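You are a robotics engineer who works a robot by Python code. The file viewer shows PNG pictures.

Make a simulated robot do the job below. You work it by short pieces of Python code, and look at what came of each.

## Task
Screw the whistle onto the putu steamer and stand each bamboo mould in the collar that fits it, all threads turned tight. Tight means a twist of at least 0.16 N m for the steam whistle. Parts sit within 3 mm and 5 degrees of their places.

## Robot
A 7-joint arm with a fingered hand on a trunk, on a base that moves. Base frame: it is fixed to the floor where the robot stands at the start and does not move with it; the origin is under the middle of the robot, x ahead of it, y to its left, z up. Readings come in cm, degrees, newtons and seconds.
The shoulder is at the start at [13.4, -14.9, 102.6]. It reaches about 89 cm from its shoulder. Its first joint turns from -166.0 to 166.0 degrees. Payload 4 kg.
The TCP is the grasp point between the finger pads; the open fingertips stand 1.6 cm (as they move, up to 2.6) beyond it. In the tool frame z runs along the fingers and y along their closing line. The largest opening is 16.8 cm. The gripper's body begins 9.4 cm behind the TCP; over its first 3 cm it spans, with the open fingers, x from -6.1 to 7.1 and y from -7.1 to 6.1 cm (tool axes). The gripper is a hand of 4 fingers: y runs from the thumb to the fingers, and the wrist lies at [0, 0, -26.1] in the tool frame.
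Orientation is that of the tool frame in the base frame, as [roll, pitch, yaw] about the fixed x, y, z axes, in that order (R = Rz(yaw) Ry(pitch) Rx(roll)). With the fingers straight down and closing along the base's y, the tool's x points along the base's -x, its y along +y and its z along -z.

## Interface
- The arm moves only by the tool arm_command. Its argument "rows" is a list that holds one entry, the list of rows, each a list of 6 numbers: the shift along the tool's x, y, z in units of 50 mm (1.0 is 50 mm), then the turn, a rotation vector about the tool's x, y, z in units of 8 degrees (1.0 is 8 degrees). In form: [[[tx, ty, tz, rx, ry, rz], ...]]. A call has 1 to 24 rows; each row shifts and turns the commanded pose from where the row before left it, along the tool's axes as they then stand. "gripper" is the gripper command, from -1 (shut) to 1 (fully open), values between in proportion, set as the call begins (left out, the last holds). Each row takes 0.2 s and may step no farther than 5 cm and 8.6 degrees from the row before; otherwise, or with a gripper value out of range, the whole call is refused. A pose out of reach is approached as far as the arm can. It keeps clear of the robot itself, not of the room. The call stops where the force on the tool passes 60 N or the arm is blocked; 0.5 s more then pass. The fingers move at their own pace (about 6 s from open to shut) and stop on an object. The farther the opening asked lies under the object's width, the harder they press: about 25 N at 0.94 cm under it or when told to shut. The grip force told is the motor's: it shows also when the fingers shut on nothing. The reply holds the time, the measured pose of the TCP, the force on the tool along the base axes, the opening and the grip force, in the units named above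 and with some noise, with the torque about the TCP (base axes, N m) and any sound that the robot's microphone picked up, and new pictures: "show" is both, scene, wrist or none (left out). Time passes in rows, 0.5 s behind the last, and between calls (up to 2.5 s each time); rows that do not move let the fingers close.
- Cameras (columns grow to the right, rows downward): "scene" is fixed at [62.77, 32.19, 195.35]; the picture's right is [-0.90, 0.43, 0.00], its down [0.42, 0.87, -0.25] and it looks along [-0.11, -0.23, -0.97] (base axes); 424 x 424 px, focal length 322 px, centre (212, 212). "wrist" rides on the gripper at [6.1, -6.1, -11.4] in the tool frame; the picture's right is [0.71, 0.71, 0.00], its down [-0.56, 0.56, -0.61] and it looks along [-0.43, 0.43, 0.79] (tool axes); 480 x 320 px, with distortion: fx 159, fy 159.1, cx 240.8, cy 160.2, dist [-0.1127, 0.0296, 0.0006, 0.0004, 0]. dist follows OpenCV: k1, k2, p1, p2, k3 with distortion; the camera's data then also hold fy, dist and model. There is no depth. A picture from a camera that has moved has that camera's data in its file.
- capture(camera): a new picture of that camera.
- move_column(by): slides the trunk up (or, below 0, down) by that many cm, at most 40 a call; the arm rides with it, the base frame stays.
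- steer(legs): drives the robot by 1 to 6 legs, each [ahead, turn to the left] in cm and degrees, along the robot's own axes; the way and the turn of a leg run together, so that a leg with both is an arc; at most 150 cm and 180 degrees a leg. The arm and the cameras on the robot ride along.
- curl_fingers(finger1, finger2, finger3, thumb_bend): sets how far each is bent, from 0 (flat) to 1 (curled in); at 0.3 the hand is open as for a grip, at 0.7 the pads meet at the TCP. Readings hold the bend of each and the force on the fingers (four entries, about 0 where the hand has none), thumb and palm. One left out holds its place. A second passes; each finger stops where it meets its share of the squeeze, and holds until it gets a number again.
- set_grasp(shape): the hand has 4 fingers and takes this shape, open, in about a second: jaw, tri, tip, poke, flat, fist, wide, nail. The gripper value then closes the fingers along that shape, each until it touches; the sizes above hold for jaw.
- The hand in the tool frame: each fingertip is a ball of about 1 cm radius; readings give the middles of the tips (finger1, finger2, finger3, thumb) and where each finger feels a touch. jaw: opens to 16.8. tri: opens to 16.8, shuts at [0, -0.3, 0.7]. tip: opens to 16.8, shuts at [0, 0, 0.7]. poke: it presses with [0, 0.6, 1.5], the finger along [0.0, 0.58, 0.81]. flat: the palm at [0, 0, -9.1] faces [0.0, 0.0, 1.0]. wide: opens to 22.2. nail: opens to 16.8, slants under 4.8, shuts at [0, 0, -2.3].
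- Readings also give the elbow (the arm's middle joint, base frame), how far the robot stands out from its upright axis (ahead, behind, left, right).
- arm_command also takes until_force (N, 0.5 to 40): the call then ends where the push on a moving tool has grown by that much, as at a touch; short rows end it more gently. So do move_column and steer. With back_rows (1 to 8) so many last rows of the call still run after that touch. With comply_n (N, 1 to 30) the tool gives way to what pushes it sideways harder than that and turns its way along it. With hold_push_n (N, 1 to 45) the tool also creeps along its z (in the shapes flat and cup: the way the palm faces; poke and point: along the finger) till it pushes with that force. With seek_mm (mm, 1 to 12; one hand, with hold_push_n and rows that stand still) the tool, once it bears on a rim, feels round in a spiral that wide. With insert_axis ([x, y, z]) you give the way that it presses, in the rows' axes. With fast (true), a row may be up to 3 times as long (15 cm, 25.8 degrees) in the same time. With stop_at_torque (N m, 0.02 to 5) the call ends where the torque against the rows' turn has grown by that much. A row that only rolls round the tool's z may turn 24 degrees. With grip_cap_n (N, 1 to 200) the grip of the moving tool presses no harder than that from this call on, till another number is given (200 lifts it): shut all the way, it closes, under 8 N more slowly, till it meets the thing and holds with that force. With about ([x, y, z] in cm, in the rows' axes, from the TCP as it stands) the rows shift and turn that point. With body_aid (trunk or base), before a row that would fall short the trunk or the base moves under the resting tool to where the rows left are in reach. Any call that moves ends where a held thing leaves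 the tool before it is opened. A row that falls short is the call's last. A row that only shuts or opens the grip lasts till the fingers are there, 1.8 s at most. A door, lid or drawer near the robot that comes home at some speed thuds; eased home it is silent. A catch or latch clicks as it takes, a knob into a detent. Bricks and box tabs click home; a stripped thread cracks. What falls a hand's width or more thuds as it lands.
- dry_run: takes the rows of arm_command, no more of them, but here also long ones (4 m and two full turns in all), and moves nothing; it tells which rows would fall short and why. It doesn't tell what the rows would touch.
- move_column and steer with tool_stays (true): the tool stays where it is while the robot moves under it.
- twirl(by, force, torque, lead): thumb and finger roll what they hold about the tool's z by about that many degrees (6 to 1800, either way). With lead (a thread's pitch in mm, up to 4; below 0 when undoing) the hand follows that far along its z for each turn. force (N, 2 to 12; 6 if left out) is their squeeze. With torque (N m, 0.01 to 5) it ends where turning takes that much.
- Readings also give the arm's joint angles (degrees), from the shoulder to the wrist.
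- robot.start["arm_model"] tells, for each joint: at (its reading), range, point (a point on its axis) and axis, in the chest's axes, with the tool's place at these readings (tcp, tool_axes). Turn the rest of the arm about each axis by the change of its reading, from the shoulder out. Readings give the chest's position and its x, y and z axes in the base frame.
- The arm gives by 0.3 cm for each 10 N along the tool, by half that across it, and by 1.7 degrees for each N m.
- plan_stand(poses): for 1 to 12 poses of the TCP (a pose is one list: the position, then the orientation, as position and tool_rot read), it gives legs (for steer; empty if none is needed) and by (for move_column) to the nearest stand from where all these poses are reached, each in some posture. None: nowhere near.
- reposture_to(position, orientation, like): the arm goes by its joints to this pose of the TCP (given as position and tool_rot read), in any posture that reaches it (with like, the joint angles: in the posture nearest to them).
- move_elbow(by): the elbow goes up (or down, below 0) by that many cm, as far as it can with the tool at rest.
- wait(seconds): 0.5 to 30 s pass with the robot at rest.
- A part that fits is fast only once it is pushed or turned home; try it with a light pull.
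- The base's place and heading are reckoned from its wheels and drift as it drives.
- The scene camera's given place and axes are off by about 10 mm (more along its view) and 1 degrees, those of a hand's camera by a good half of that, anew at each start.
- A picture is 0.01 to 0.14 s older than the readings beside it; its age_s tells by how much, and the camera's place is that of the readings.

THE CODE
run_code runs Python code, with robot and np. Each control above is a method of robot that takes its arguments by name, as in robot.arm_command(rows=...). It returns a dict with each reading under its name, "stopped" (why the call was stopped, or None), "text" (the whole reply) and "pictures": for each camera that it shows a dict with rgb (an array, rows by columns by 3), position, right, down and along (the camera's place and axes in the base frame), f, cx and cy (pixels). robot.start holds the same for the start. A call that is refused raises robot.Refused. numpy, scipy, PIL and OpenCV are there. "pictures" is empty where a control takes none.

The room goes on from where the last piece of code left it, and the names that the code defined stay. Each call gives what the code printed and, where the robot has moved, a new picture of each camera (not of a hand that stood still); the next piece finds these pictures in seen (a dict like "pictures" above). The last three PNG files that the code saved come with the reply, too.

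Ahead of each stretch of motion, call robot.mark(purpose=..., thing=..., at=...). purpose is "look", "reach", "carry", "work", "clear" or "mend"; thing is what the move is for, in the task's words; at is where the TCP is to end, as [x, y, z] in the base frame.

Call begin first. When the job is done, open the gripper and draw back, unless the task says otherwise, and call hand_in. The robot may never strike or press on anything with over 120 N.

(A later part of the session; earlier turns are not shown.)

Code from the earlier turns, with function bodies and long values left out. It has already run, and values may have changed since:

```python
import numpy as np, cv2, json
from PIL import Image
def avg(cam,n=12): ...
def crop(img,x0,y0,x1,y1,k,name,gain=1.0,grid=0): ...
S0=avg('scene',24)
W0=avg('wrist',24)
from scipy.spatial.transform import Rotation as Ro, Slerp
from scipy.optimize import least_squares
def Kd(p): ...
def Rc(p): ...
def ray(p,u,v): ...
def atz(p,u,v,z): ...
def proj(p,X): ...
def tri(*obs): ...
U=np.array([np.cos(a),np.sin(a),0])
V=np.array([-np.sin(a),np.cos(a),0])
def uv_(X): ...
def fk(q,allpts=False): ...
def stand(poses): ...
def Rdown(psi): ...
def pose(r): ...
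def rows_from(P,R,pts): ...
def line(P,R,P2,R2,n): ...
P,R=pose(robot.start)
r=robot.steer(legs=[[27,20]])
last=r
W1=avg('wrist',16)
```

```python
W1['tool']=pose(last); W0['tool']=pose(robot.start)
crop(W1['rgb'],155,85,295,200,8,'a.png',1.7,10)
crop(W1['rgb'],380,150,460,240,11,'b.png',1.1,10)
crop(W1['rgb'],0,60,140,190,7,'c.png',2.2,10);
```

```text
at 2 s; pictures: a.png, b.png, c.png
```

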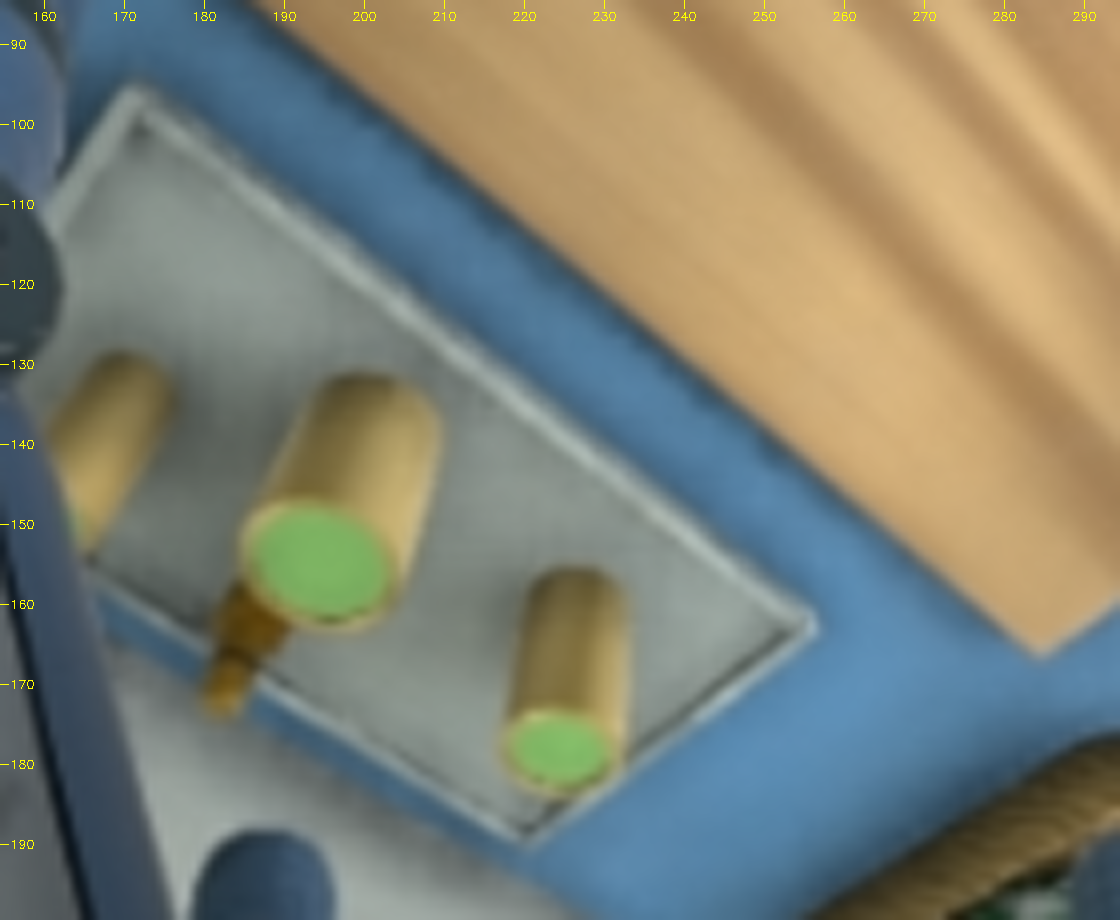

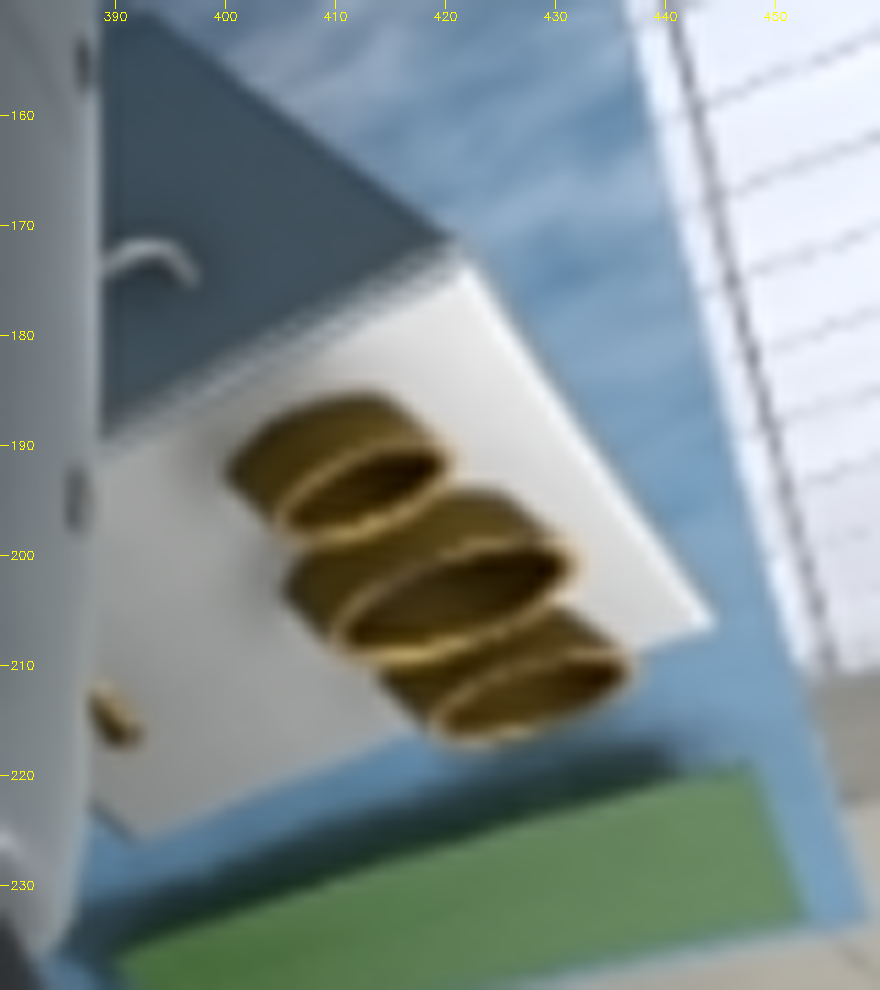

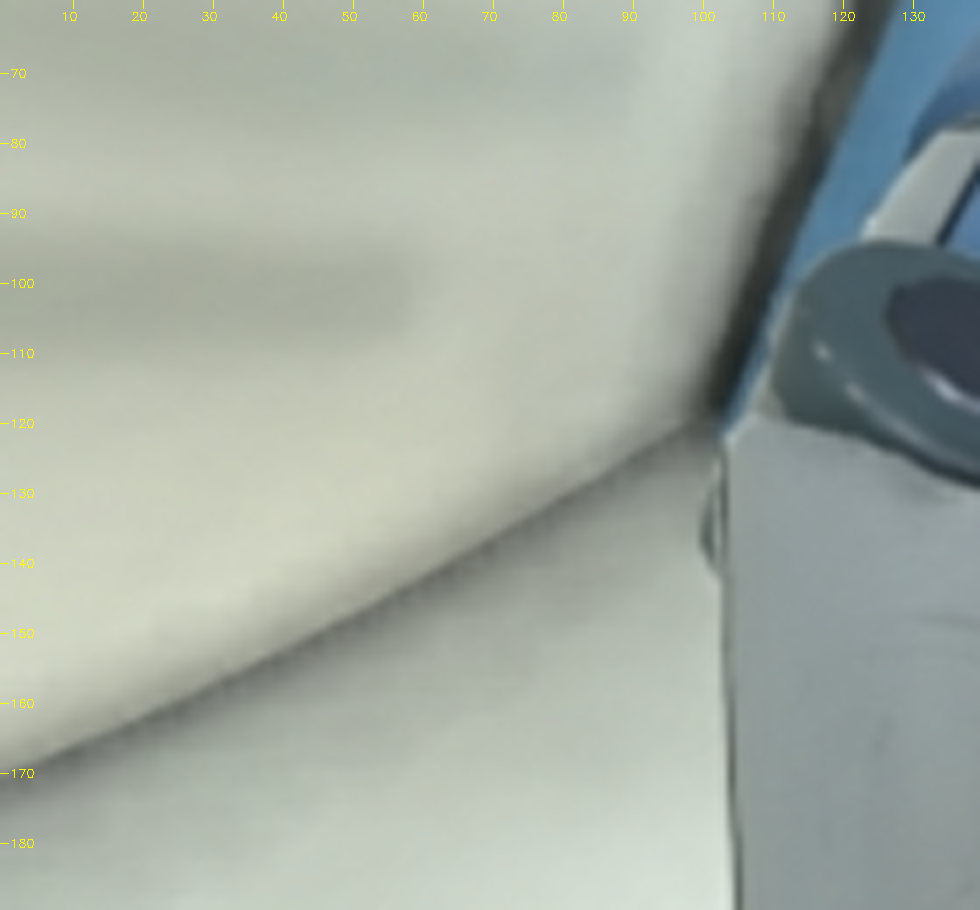

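```python
VIEWS={'S':S0,'W0':W0,'W1':W1}
OBS={
'bigtop':{'S':(97.7,257.5),'W0':(207,237),'W1':(194.3,154.8)},
'midtop':{'S':(115,279.5),'W0':(229.7,242.5),'W1':(224.6,178.1)},
'whtop':{'S':(82.9,278.1),'W0':(204.6,242.5),'W1':(182.0,172.6)},
't3':{'S':(145.7,282.5),'W0':(250,224),'W1':(256.8,162.6)},
't0':{'S':(92.8,227.6),'W1':(170.9,94.5)},
't2':{'S':(110.6,318.9),'W1':(220.3,190.6)},
'b3':{'S':(169,285),'W0':(269,223.3),'W1':(284.6,166.7)},
'b0':{'S':(101.2,218.2),'W1':(178.3,77.3)},
'b1':{'S':(156,165.7),'W0':(205.5,137.7)},
'b2':{'S':(223.7,227),'W0':(313.5,178.5)},
'tab0':{'S':(154.7,136),'W0':(176.7,85.5)},
'sa':{'S':(267,267),'W1':(422,173.5)},
'sb':{'S':(327.5,312),'W0':(411,226.5),'W1':(444.5,206.5)},
'sc':{'S':(300.5,352.5),'W1':(392,226)},
'csm':{'S':(269.7,286.2),'W1':(412.5,194)},
'cbig':{'S':(289.2,301.2),'W1':(420.7,204)},
'cmid':{'S':(309.2,316.4),'W1':(427.7,213)},
'stub':{'S':(274.7,322.4),'W1':(391,216.7)},
}
def corr(name,p,x):
    q=dict(p); Rr=Rc(p); pos=np.array(p['position'],float)
    d=x[0:6] if name[0]=='S' else x[6:12]
    pos=pos+Rr@d[:3]; Rr=Rr@Ro.from_rotvec(d[3:],degrees=True).as_matrix()
    if name=='W0':
        Z=Ro.from_euler('z',x[14],degrees=True).as_matrix(); pos=Z@pos+[x[12],x[13],0];Rr=Z@Rr
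    q['position']=pos;q['right'],q['down'],q['along']=Rr.T
    return q
SAMEZ=[['bigtop','midtop','smtop'],['t0','t1','t2','t3'],['b0','b1','b2','b3'],['sa','sb','sc','sd','hsm','hbig','hmid'],['csm','cbig','cmid']]
def bundle(verbose=True):
    global XC,PT
    names=[n for n in OBS if len(OBS[n])>1]
    X0=np.array([tri(*[(VIEWS[v],*uv) for v,uv in OBS[n].items()])[0] for n in names])
    sig=np.array([1,1,1.5,1,1,1,.4,.4,.6,.5,.5,.5,.5,.5,.4])
    def res(x,show=False):
        C={v:corr(v,p,x) for v,p in VIEWS.items()};X=dict(zip(names,x[15:].reshape(-1,3)));o=[x[:15]/sig]
        for n in names:
            e={v:proj(C[v],X[n])[0]-uv for v,uv in OBS[n].items()}
            o+= [a/(.4 if v=='S' else .6) for v,a in e.items()]
            if show: print(n,X[n],uv_(X[n])[:2],{v:tuple(np.round(a,1).tolist()) for v,a in e.items()})
        for g in SAMEZ:
            z=np.array([X[n][2] for n in g if n in X]); o.append((z-z.mean())/.05)
        return np.concatenate(o)
    s=least_squares(res,np.r_[np.zeros(15),X0.ravel()],loss='soft_l1')
    XC=s.x[:15];PT=dict(zip(names,s.x[15:].reshape(-1,3)))
    sd=np.sqrt(np.diag(np.linalg.inv(s.jac.T@s.jac)))
    print(XC);print(sd[:24])
    if verbose: res(s.x,True)
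bundle()
C=lambda n:corr(n,VIEWS[n],XC)
zt=PT['t0'][2]-.8
for uv in [(34,247.5),(195,423),(108,330)]: print('S edge',uv_(atz(C('S'),*uv,zt)))
for uv in [(168,165),(226,200),(252,212),(102.5,122)]: print('W edge',uv_(atz(C('W1'),*uv,zt)))
for uv in [(0,170),(50,146),(90,124.5)]:
    o,r=ray(C('W1'),*uv);o=uv_(o);r=uv_(r);print('corner',[o+r*(u-o[0])/r[0] for u in (102,104,106)])
for uv in [(0,239),(20,243.5)]:
    o,r=ray(C('S'),*uv);o=uv_(o);r=uv_(r);print('cornerS',[o+r*(u-o[0])/r[0] for u in (102,104,106)])
```

```text
[ 0.81 -0.61 -0.19  0.2   0.14 -0.19 -0.09  0.06  0.21  0.04 -0.09  0.25  0.14  0.01  0.64]
[1.08 0.87 1.05 0.42 0.52 0.44 0.4  0.4  0.59 0.25 0.36 0.42 0.41 0.38 0.23 0.55 0.52 0.73 0.54 0.54 0.73 0.61 0.55 0.76]
bigtop [90.76  3.88 86.16] [ 86.12 -28.9 ] {'S': (-0.0, -0.0), 'W0': (-0.1, -0.1), 'W1': (0.1, 0.1)}
midtop [88.04 13.29 86.16] [ 86.95 -19.14] {'S': (0.2, 0.0), 'W0': (-0.4, 0.1), 'W1': (-0.1, 0.0)}
whtop [98.02  7.93 84.83] [ 94.35 -27.72] {'S': (-0.0, -0.0), 'W0': (0.0, -0.1), 'W1': (0.0, 0.1)}
t3 [80.3  17.67 79.13] [ 81.3  -12.28] {'S': (0.1, -0.1), 'W0': (-0.3, 0.1), 'W1': (-0.0, 0.2)}
t0 [90.42 -8.96 79.13] [ 81.2  -40.77] {'S': (0.1, 0.3), 'W1': (-0.2, -0.3)}
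t2 [95.95 23.81 79.13] [ 98.11 -12.16] {'S': (-0.1, -0.0), 'W1': (0.2, -0.0)}
b3 [73.23 22.09 79.61] [76.28 -5.62] {'S': (-0.0, 0.2), 'W0': (0.2, -0.6), 'W1': (-0.1, -0.3)}
b0 [ 86.4  -11.03  79.6 ] [ 76.71 -41.26] {'S': (-0.4, -0.1), 'W1': (0.5, -0.0)}
b1 [ 59.69 -21.74  79.59] [ 47.94 -41.69] {'S': (-0.1, -0.5), 'W0': (0.2, 0.5)}
b2 [46.76 11.54 79.6 ] [47.79 -5.99] {'S': (-0.3, 0.0), 'W0': (0.5, -0.2)}
tab0 [ 55.   -34.8   77.06] [ 38.87 -52.19] {'S': (0.4, 0.2), 'W0': (-0.5, 0.1)}
sa [40.89 31.41 88.72] [49.43 14.67] {'S': (0.0, 0.1), 'W1': (-0.0, -0.3)}
sb [30.24 52.17 88.7 ] [46.93 37.87] {'S': (-0.3, 0.2), 'W0': (0.4, 0.8), 'W1': (0.2, -0.4)}
sc [43.81 58.89 88.72] [62.01 39.28] {'S': (-0.0, 0.1), 'W1': (0.1, -0.4)}
csm [43.25 37.08 90.5 ] [53.66 19.12] {'S': (0.1, -0.2), 'W1': (-0.2, 0.3)}
cbig [39.83 43.78 90.5 ] [52.88 26.6 ] {'S': (0.2, -0.2), 'W1': (-0.4, 0.3)}
cmid [36.45 50.48 90.5 ] [52.12 34.07] {'S': (0.1, -0.1), 'W1': (-0.3, 0.1)}
stub [47.04 47.45 90.44] [60.92 27.44] {'S': (0.0, -0.0), 'W1': (-0.0, 0.0)}
S edge [100.97 -51.13  78.33]
S edge [100.88  31.12  78.33]
S edge [101.32 -10.21  78.33]
W edge [101.24 -30.82  78.33]
W edge [101.55  -6.83  78.33]
W edge [100.21   5.77  78.33]
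W edge [100.5  -51.45  78.33]
corner [array([102.  , -53.29,  97.58]), array([104.  , -54.19,  96.66]), array([106.  , -55.08,  95.74])]
corner [array([102.  , -53.43,  90.42]), array([104.  , -54.33,  89.13]), array([106.  , -55.23,  87.83])]
corner [array([102.  , -53.21,  79.97]), array([104.  , -54.1 ,  78.14]), array([106.  , -54.98,  76.3 ])]
cornerS [array([102.  , -52.39,  95.48]), array([104.  , -56.05,  89.37]), array([106.  , -59.72,  83.27])]
cornerS [array([102.  , -53.09,  83.72]), array([104. , -56.8,  76.9]), array([106.  , -60.51,  70.08])]
at 2 s; pictures: none, as the robot has not moved
```

```python
def xy_(u,v,z): return U*u+V*v+np.array([0,0,z])
def ease(t): return 0.5-0.5*np.cos(np.pi*t)
def brief(r):
    print({k:r.get(k) for k in ('stopped','time','position','tool_rot','ft_force','moment','opening','gripper_force','finger forces','joint angles')})
def path(P,R,ctrl,R2,n,ez=ease):
    from math import comb
    cp=[np.array(P,float)]+[np.array(c,float) for c in ctrl];m=len(cp)-1
    ts=np.linspace(0,1,400);B=sum(comb(m,i)*((1-ts)**(m-i)*ts**i)[:,None]*cp[i] for i in range(m+1))
    L=np.r_[0,np.cumsum(np.linalg.norm(np.diff(B,axis=0),axis=1))]+ts*1e-9
    rv=Ro.from_matrix(R.T@R2).as_rotvec();out=[]
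    for s in ez(np.arange(1,n+1)/n):
        out.append((np.array([np.interp(s*L[-1],L,B[:,k]) for k in range(3)]),R@Ro.from_rotvec(rv*s).as_matrix()))
    return out
def go(ctrl,psi,n,dry=False,**kw):
    global last
    P,R=pose(last);rows=rows_from(P,R,path(P,R,ctrl,Rdown(psi) if np.isscalar(psi) else psi,n))
    if dry: return robot.dry_run(rows=[rows])['text']
    last=robot.arm_command(rows=[rows],**kw);return last
def view(name,n=12):
    p=avg('wrist',n);p['tool']=pose(last);VIEWS[name]=p;return p
T=xy_(92,-27.7,93)
d=go([xy_(85,-28.5,102),T],156,14,dry=True);print(d)
if d.startswith('every'):
    robot.mark(purpose="reach",thing="steam whistle",at=T.tolist())
    print(go([xy_(85,-28.5,102),T],156,14,gripper=-0.3)['text'])
    W2=view('W2');crop(W2['rgb'],0,0,480,320,3,'a.png',1.6,20)
```

```text
every row is in reach
fingertips at the last pose, as now bent (base frame): [[87.3, 11.0, 92.3], [99.6, 15.7, 92.3], [104.3, 3.4, 92.3], [92.0, -1.3, 92.3]]
time: 5.0
position: [96.03, 7.06, 92.98]
tool_rot: [-179.8, -0.2, 155.8]
ft_force: [0.1, -0.4, -0.5]
moment: [0.03, -0.02, -0.01]
opening: 5.77
gripper_force: 0.1
shape: jaw
bend: [0.56, 0.56, 0.56, 0.56]
finger forces: [0.1, 0.0, 0.0, 0.1, 0.0, 0.0]
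fingertips: [[3.8, 0.07, 0.7], [0.03, 3.93, 0.71], [-3.97, 0.03, 0.7], [0.05, -3.88, 0.68]]
joint angles: [36.6, -22.7, 45.4, 66.6, 0.1, 68.2, -59.8]
elbow: [68.47, 4.1, 126.2]
joints allow a turn about the tool's z of: [240.0, -110.0]
trunk travel left (down, up): [-59.0, 0.0]
robot x, y, heading: [25.42, 4.41, 19.9]
stands out: [73.6, 25.5, 26.7, 28.5]
chest position: [25.66, 4.57, 110.64]
chest axes: [[0.9391, 0.3438, -0.0001], [-0.3438, 0.9391, 0.0], [0.0001, 0.0, 1.0]]
at 5 s; pictures: scene, wrist, a.png
```

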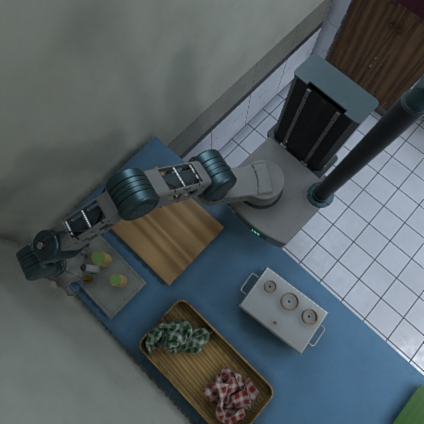

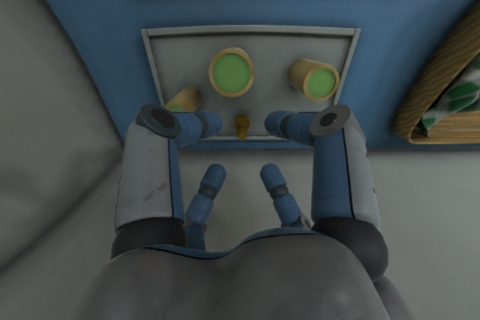

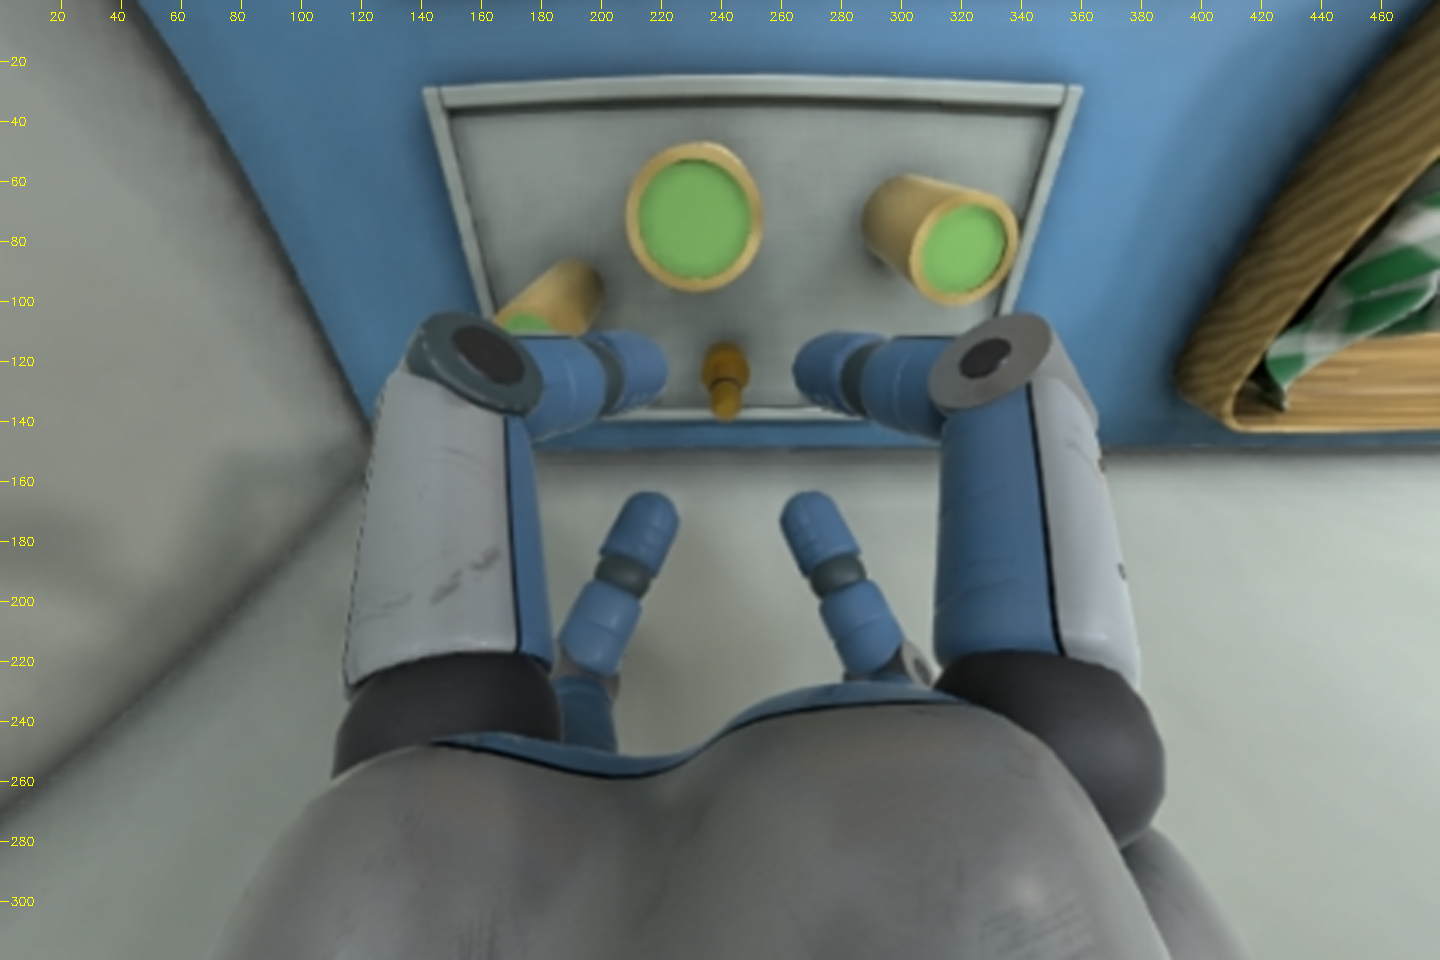

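```python
crop(W2['rgb'],200,40,280,150,10,'a.png',2.0,10)
crop(W2['rgb'],275,15,375,115,10,'b.png',1.7,10)
crop(W2['rgb'],130,15,230,125,10,'c.png',1.9,10)
print({k:v for k,v in W2.items() if k!='rgb'})
print([robot.capture(camera='wrist')['pictures']['wrist']['position'] for i in range(4)])
```

```text
{'position': array([ 88.01,   4.21, 104.42]), 'right': array([-0.36,  0.93,  0.  ]), 'down': array([0.74, 0.28, 0.61]), 'along': array([ 0.57,  0.22, -0.79]), 'f': 159.0, 'cx': 240.8, 'cy': 160.2, 'fy': 159.1, 'dist': array([-0.11,  0.03,  0.  ,  0.  ,  0.  ]), 'model': 'radial', 'age_s': 0.035, 'tool': (array([96.03,  7.06, 92.98]), array([[-0.91,  0.41, -0.  ],
       [ 0.41,  0.91, -0.  ],
       [ 0.  , -0.  , -1.  ]]))}
[array([ 88.01,   4.21, 104.42]), array([ 88.01,   4.21, 104.42]), array([ 88.01,   4.21, 104.42]), array([ 88.01,   4.21, 104.42])]
at 5 s; pictures: a.png, b.png, c.png
```

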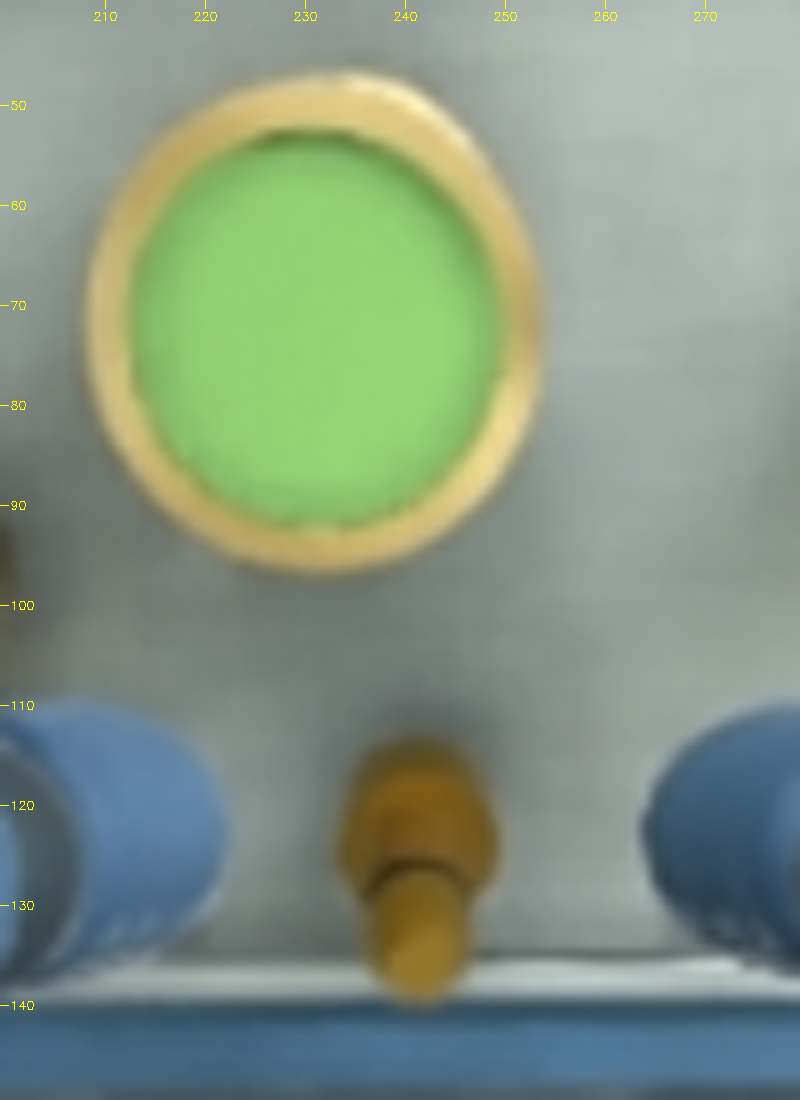

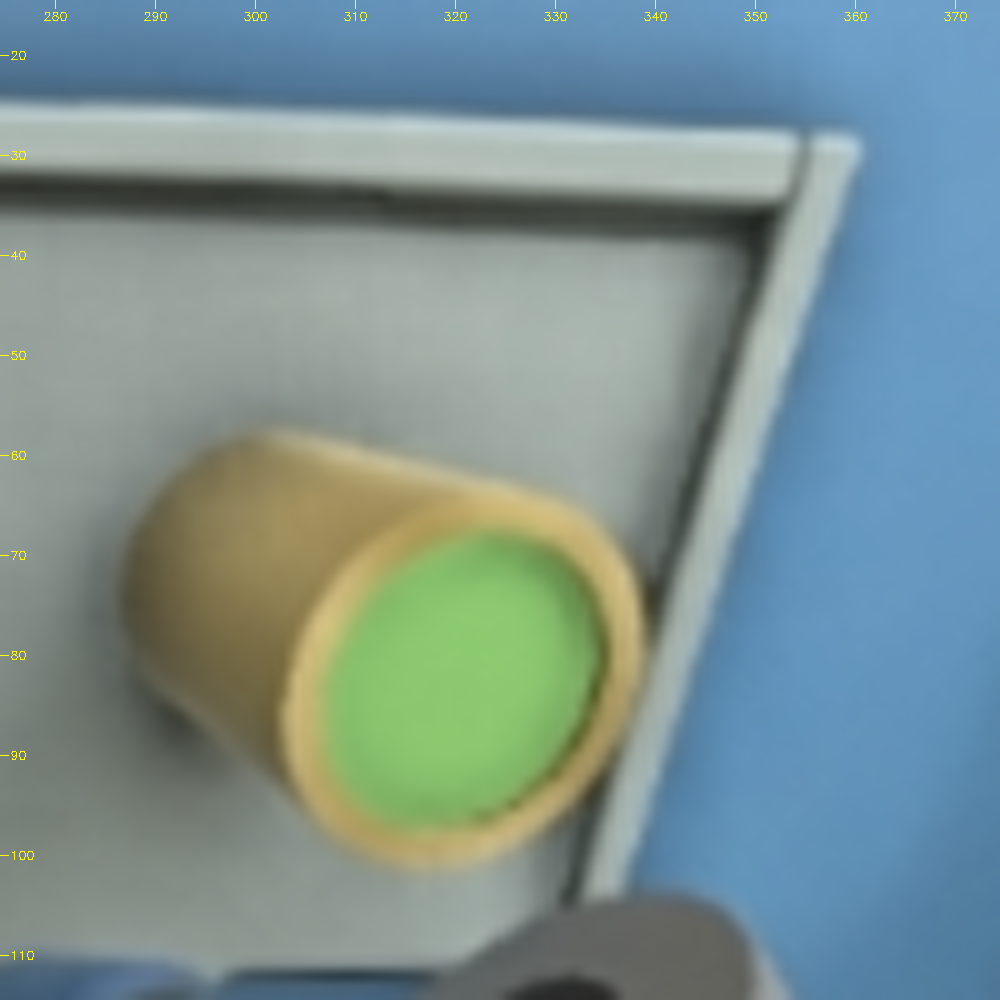

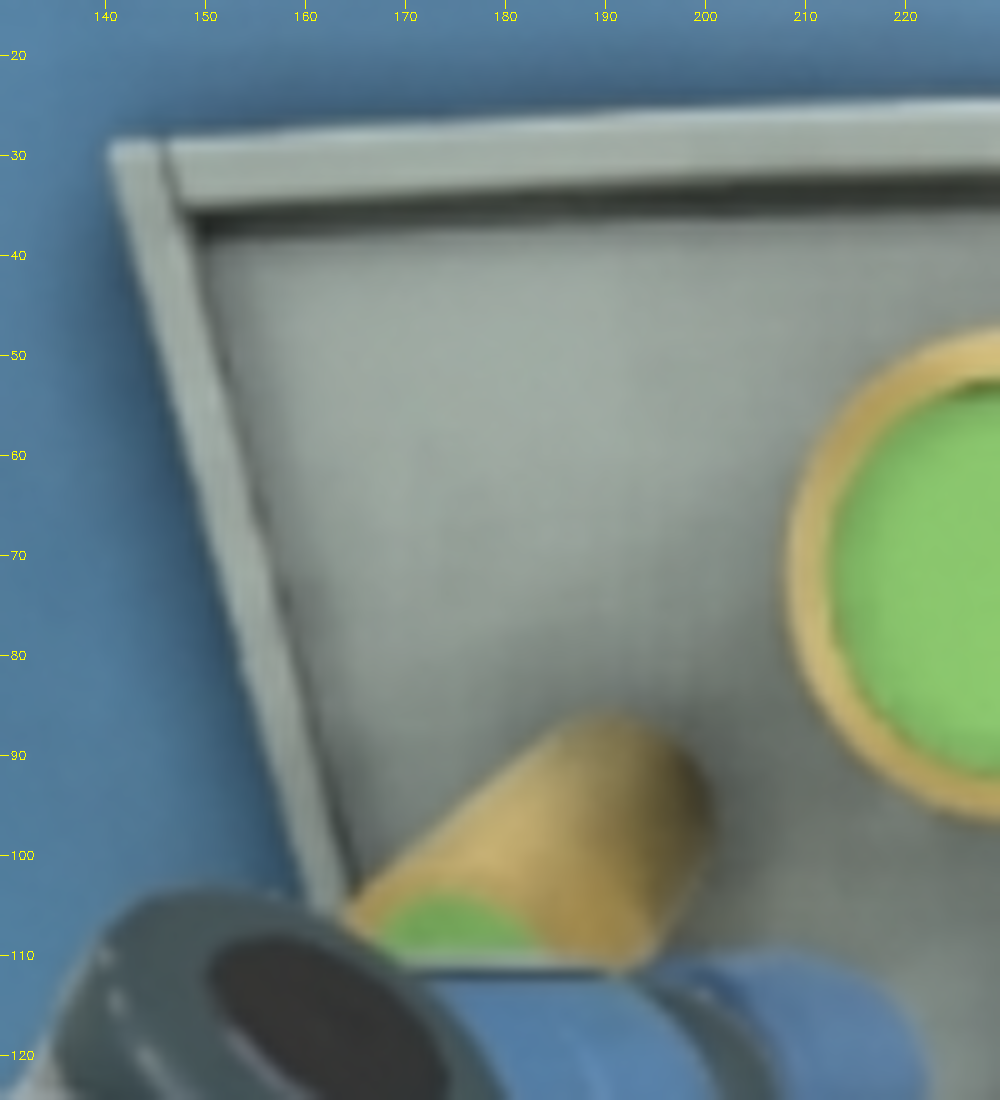

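```python
def circ(p,uvs,z):
    X=np.array([atz(p,*uv,z) for uv in uvs])
    s=least_squares(lambda c:np.linalg.norm(X[:,:2]-c[:2],axis=1)-c[2],np.r_[X[:,:2].mean(0),2])
    return np.r_[s.x[:2],z],s.x[2],s.fun
c,rr,e=circ(C('W2'),[(208,71),(254,72),(231,97),(215,88.5),(247.5,89),(214.5,55),(222,49.5),(250.5,60)],86.1);print(c,rr,e);OBS['bigtop']['W2']=tuple(proj(C('W2'),c)[0])
c,rr,e=circ(C('W2'),[(302.6,86),(339,79),(317,101.6),(324,63.3),(333,94),(307,97),(308,71),(335,68)],86.1);print(c,rr,e);OBS['midtop']['W2']=tuple(proj(C('W2'),c)[0])
OBS['whtop']['W2']=(241.4,135.3);OBS['t3']['W2']=(361,27.9);OBS['t0']['W2']=(139.9,28.5)
bundle()
def ring(c,r,z=None,n=48):
    t=np.linspace(0,2*np.pi,n);return np.c_[c[0]+r*np.cos(t),c[1]+r*np.sin(t),np.full(n,c[2] if z is None else z)]
def over(p,box,k,name,curves,gain=1.7,px=()):
    a=crop(p['rgb'],*box,k,name,gain,10)
    for cu in list(map(lambda c:proj(p,c),curves))+list(px):
        q=((cu-box[:2]+.5)*k)
        for w in q: cv2.circle(a,(int(w[0]),int(w[1])),1,(255,0,0),-1)
    Image.fromarray(a).save(name)
def ball(p,c,r):
    d=c-p['position'];L=np.linalg.norm(d);d/=L;a=np.cross(d,[1,0.1,0]);a/=np.linalg.norm(a);b=np.cross(d,a);t=np.linspace(0,2*np.pi,40)[:,None]
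    return c+r*L/np.sqrt(L*L-r*r)*(a*np.cos(t)+b*np.sin(t))
w=PT['whtop'];zf=PT['bigtop'][2]-8
P,R=pose(last)
cur=[ring(w,.7),ring(w,1.2,zf),ring(w,1.2,zf+3)]
over(C('W2'),(190,100,295,195),10,'a.png',cur+[ball(C('W2'),P+R@np.array(t),.95) for t in last['fingertips']],2)
over(C('W1'),(160,120,240,195),12,'b.png',cur+[ring(PT['bigtop'],2.35),ring(PT['bigtop'],2.35,zf),ring(PT['midtop'],1.95),ring(PT['midtop'],1.95,zf)])
over(C('W2'),(275,45,350,110),12,'c.png',[ring(PT['midtop'],1.95),ring(PT['midtop'],1.95,zf)])
```

```text
[91.03  4.25 86.1 ] 2.385270713435225 [ 0.02  0.01  0.05 -0.05 -0.03 -0.    0.   -0.01]
[88.32 13.69 86.1 ] 2.024350448047854 [-0.   -0.    0.01 -0.02  0.05 -0.06  0.07 -0.05]
[ 0.86 -0.54 -0.46  0.18 -0.03 -0.21 -0.45  0.05  0.25 -0.05 -0.13  0.14  0.08  0.05  0.63]
[1.07 0.81 0.92 0.39 0.48 0.37 0.3  0.33 0.44 0.17 0.31 0.34 0.37 0.37 0.22 0.2  0.25 0.59 0.25 0.33 0.59 0.26 0.28 0.64]
bigtop [91.22  3.88 86.09] [ 86.55 -29.07] {'S': (-0.0, 0.1), 'W0': (-0.1, -0.1), 'W1': (0.2, 0.3), 'W2': (-0.2, -0.1)}
midtop [88.48 13.31 86.09] [ 87.38 -19.29] {'S': (0.1, 0.1), 'W0': (-0.4, 0.1), 'W1': (-0.1, 0.1), 'W2': (-0.1, -0.1)}
whtop [98.44  7.84 84.75] [ 94.71 -27.96] {'S': (0.1, -0.3), 'W0': (-0.0, -0.3), 'W1': (0.0, -0.2), 'W2': (0.2, 0.4)}
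t3 [80.7  17.71 79.09] [ 81.69 -12.38] {'S': (0.1, 0.0), 'W0': (-0.2, 0.3), 'W1': (0.1, 0.5), 'W2': (-0.2, -0.1)}
t0 [90.93 -9.09 79.1 ] [ 81.63 -41.07] {'S': (-0.1, 0.2), 'W1': (-0.5, -0.3), 'W2': (0.2, -0.2)}
t2 [96.4  23.84 79.09] [ 98.54 -12.29] {'S': (-0.1, -0.0), 'W1': (0.2, 0.1)}
b3 [73.61 22.1  79.48] [76.64 -5.75] {'S': (-0.0, 0.2), 'W0': (0.2, -0.7), 'W1': (-0.1, -0.3)}
b0 [ 86.87 -11.13  79.47] [ 77.11 -41.52] {'S': (-0.4, -0.0), 'W1': (0.5, -0.1)}
b1 [ 60.07 -21.9   79.46] [ 48.23 -41.97] {'S': (-0.0, -0.5), 'W0': (0.2, 0.5)}
b2 [47.06 11.48 79.47] [48.05 -6.15] {'S': (-0.2, 0.0), 'W0': (0.5, -0.1)}
tab0 [ 55.37 -35.02  76.9 ] [ 39.14 -52.54] {'S': (0.4, 0.2), 'W0': (-0.6, 0.1)}
sa [41.13 31.42 88.55] [49.65 14.59] {'S': (0.0, 0.1), 'W1': (-0.0, -0.3)}
sb [30.42 52.23 88.53] [47.12 37.86] {'S': (-0.2, 0.2), 'W0': (0.3, 0.8), 'W1': (0.3, -0.4)}
sc [44.03 58.99 88.55] [62.24 39.3 ] {'S': (-0.0, 0.1), 'W1': (0.1, -0.4)}
csm [43.48 37.11 90.33] [53.89 19.07] {'S': (0.1, -0.2), 'W1': (-0.2, 0.3)}
cbig [40.05 43.83 90.33] [53.1  26.57] {'S': (0.2, -0.2), 'W1': (-0.4, 0.3)}
cmid [36.65 50.55 90.34] [52.33 34.06] {'S': (0.1, -0.1), 'W1': (-0.3, 0.1)}
stub [47.27 47.52 90.29] [61.16 27.42] {'S': (0.0, -0.0), 'W1': (-0.0, 0.0)}
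at 5 s; pictures: a.png, b.png, c.png
```

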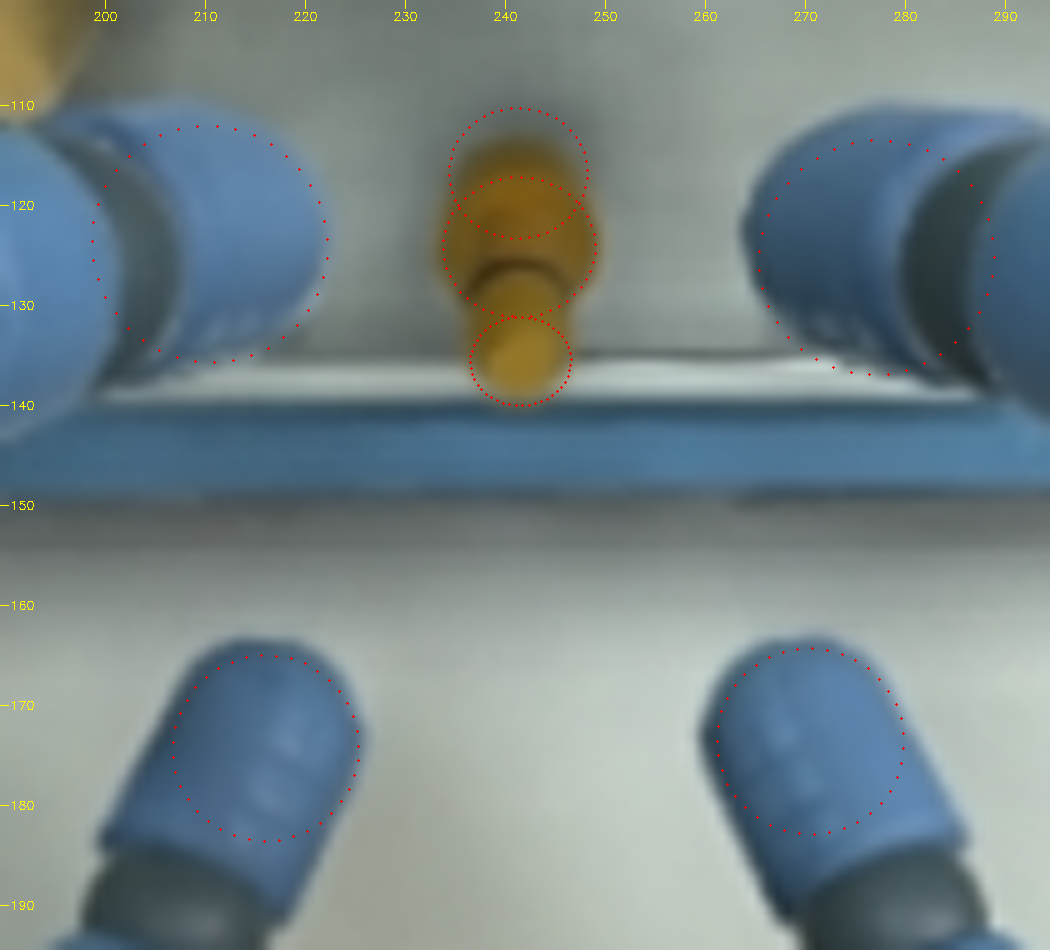

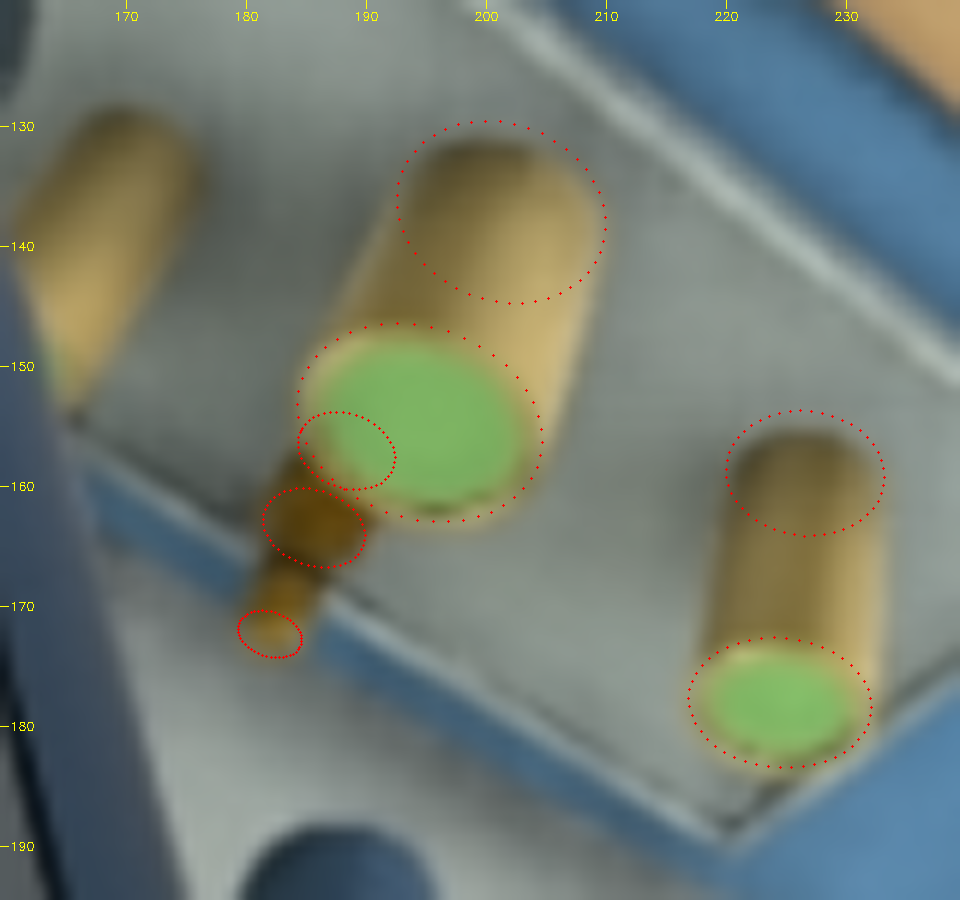

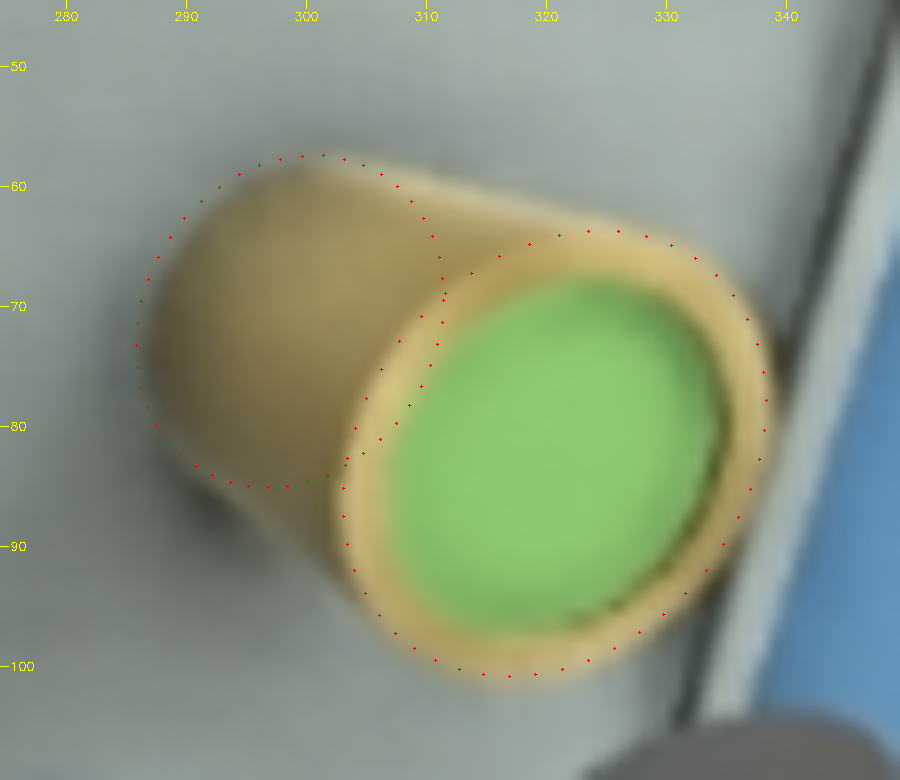

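```python
def toolcam(name):
    p=C(name);P,R=VIEWS[name]['tool'];q=dict(p);q['position']=R.T@(p['position']-P)
    for k in('right','down','along'):q[k]=R.T@p[k]
    return q
for nm,uvs in (('W2',[(328,119),(348,108),(310,131),(345,216),(378,222),(311,216)]),('W1',[(351,110),(376,102)])):
    tc=toolcam(nm)
    for uv in uvs:
        o,r=ray(tc,*uv);print(nm,uv,o+r*(-1.0-o[1])/r[1])
sm=atz(C('S'),74.9,252.5,86.09);print('small',sm,uv_(sm))
for n,p in (('sm',sm),('big',PT['bigtop']),('mid',PT['midtop'])):
    d=uv_(p-PT['whtop']);print(n,np.hypot(*d[:2]),np.degrees(np.arctan2(d[1],d[0])))
over(C('W2'),(150,75,220,135),12,'c.png',[ring(sm,1.6),ring(sm,1.6,78.7)])
S2=avg('scene',12);crop(S2['rgb'],0,190,150,340,7,'a.png',2.0,10);
```

```text
W2 (328, 119) [ 6.6 -1.  -4.2]
W2 (348, 108) [ 7.53 -1.   -4.42]
W2 (310, 131) [ 5.61 -1.   -4.13]
W2 (345, 216) [ 5.04 -1.   -8.73]
W2 (378, 222) [ 5.7  -1.   -9.23]
W2 (311, 216) [ 4.06 -1.   -8.24]
W1 (351, 110) [ 7.52 -1.   -4.63]
W1 (376, 102) [ 8.32 -1.   -5.15]
small [97.65 -1.09 86.09] [ 90.77 -36.01  86.09]
sm 8.968432001001515 -116.0457557978204
big 8.235795809256945 -172.25114770319416
mid 11.353112726318633 130.23750066190775
at 5 s; pictures: c.png, a.png
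```

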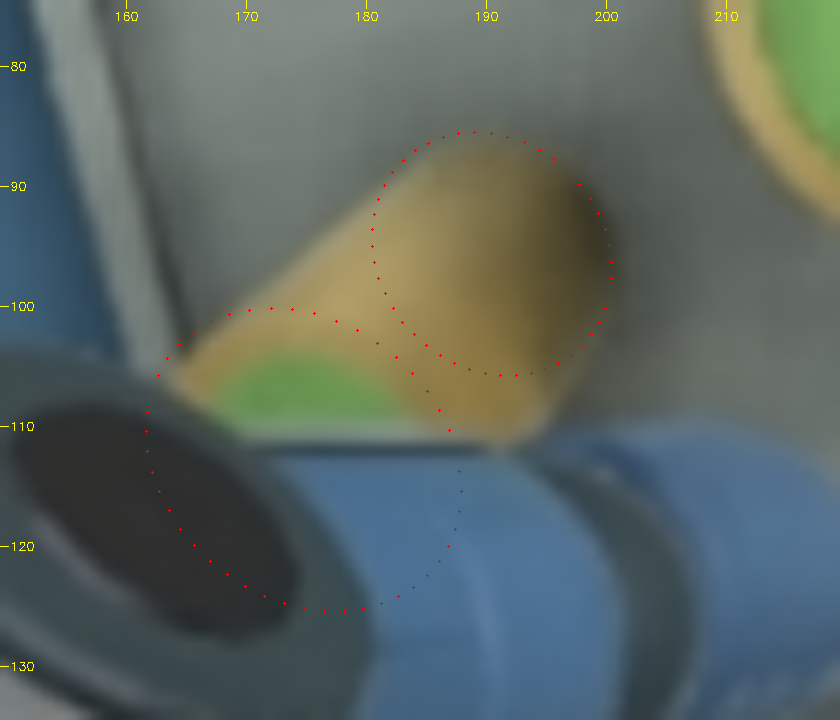

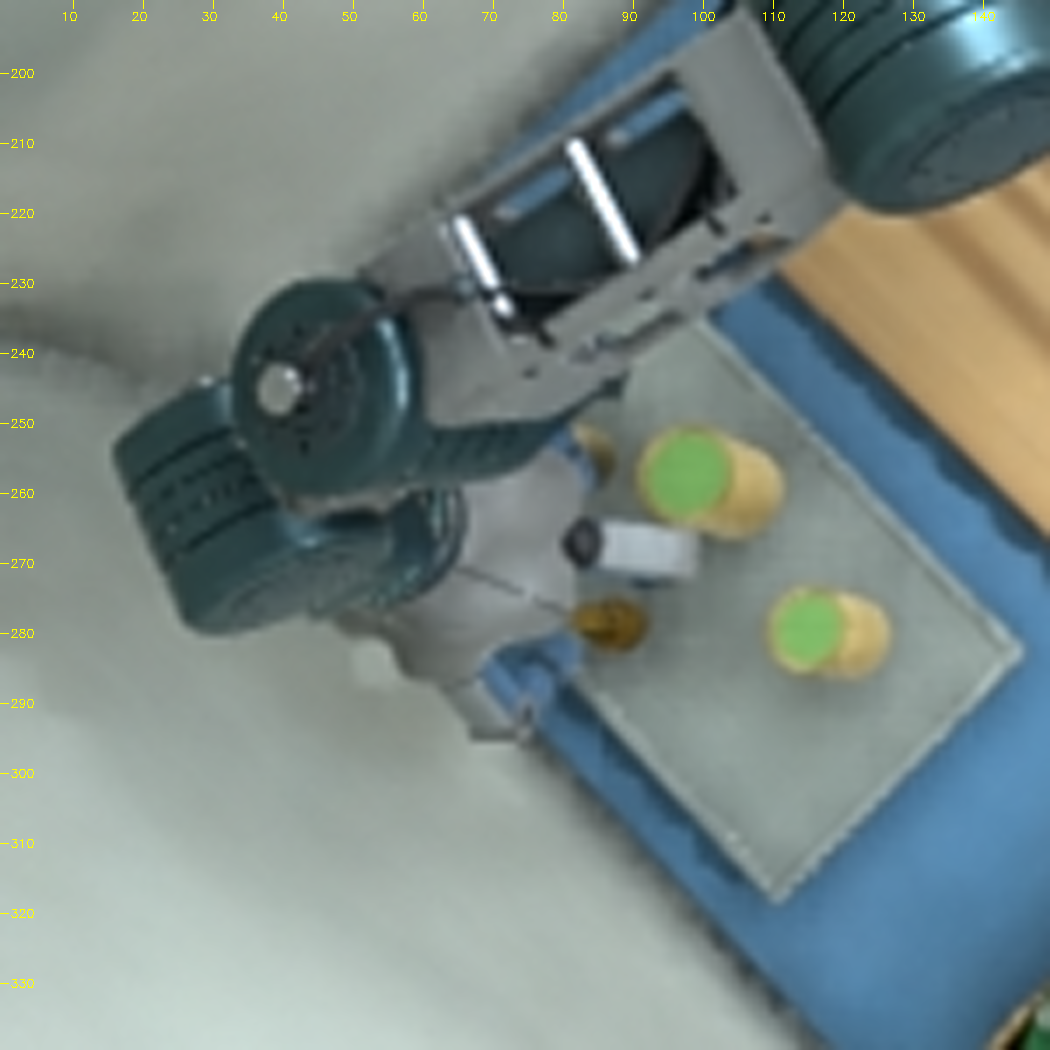

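```python
T=xy_(94.65,-27.95,84.5)
robot.mark(purpose="reach",thing="steam whistle",at=T.tolist())
print(T)
print(go([xy_(94.65,-27.95,91),T],153,9,gripper=-0.52,until_force=8)['text'])
W3=view('W3');crop(W3['rgb'],190,90,295,195,10,'a.png',2.0,10);crop(W3['rgb'],0,0,480,320,3,'b.png',1.6,20);
```

```text
[98.38  7.83 84.5 ]
time: 8.3
position: [98.05, 8.02, 87.96]
tool_rot: [179.8, 0.2, 154.3]
ft_force: [0.0, 0.1, 0.8]
moment: [0.0, -0.04, 0.0]
opening: 4.24
gripper_force: 0.0
shape: jaw
bend: [0.61, 0.61, 0.61, 0.6]
finger forces: [0.0, 0.0, 0.0, 0.0, 0.5, 0.0]
fingertips: [[2.86, -0.08, 0.54], [-0.02, 2.99, 0.58], [-2.97, -0.04, 0.56], [0.0, -3.08, 0.6]]
touch: [-, -, -, [0.26, -3.31, 1.69]]
joint angles: [33.9, -19.7, 54.3, 61.0, -0.2, 64.6, -58.3]
elbow: [70.56, 5.56, 123.13]
joints allow a turn about the tool's z of: [240.0, -120.0]
trunk travel left (down, up): [-59.0, 0.0]
robot x, y, heading: [25.42, 4.41, 19.9]
stands out: [75.5, 25.5, 26.7, 28.0]
chest position: [25.64, 4.57, 110.63]
chest axes: [[0.939, 0.3439, 0.0001], [-0.3439, 0.939, -0.0001], [-0.0001, 0.0001, 1.0]]
stopped in row 6: the force on the tool changed by as much as was asked; the commanded pose now lies on the row's line, as far along as the tool got
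at 8 s; pictures: scene, wrist, a.png, b.png
```

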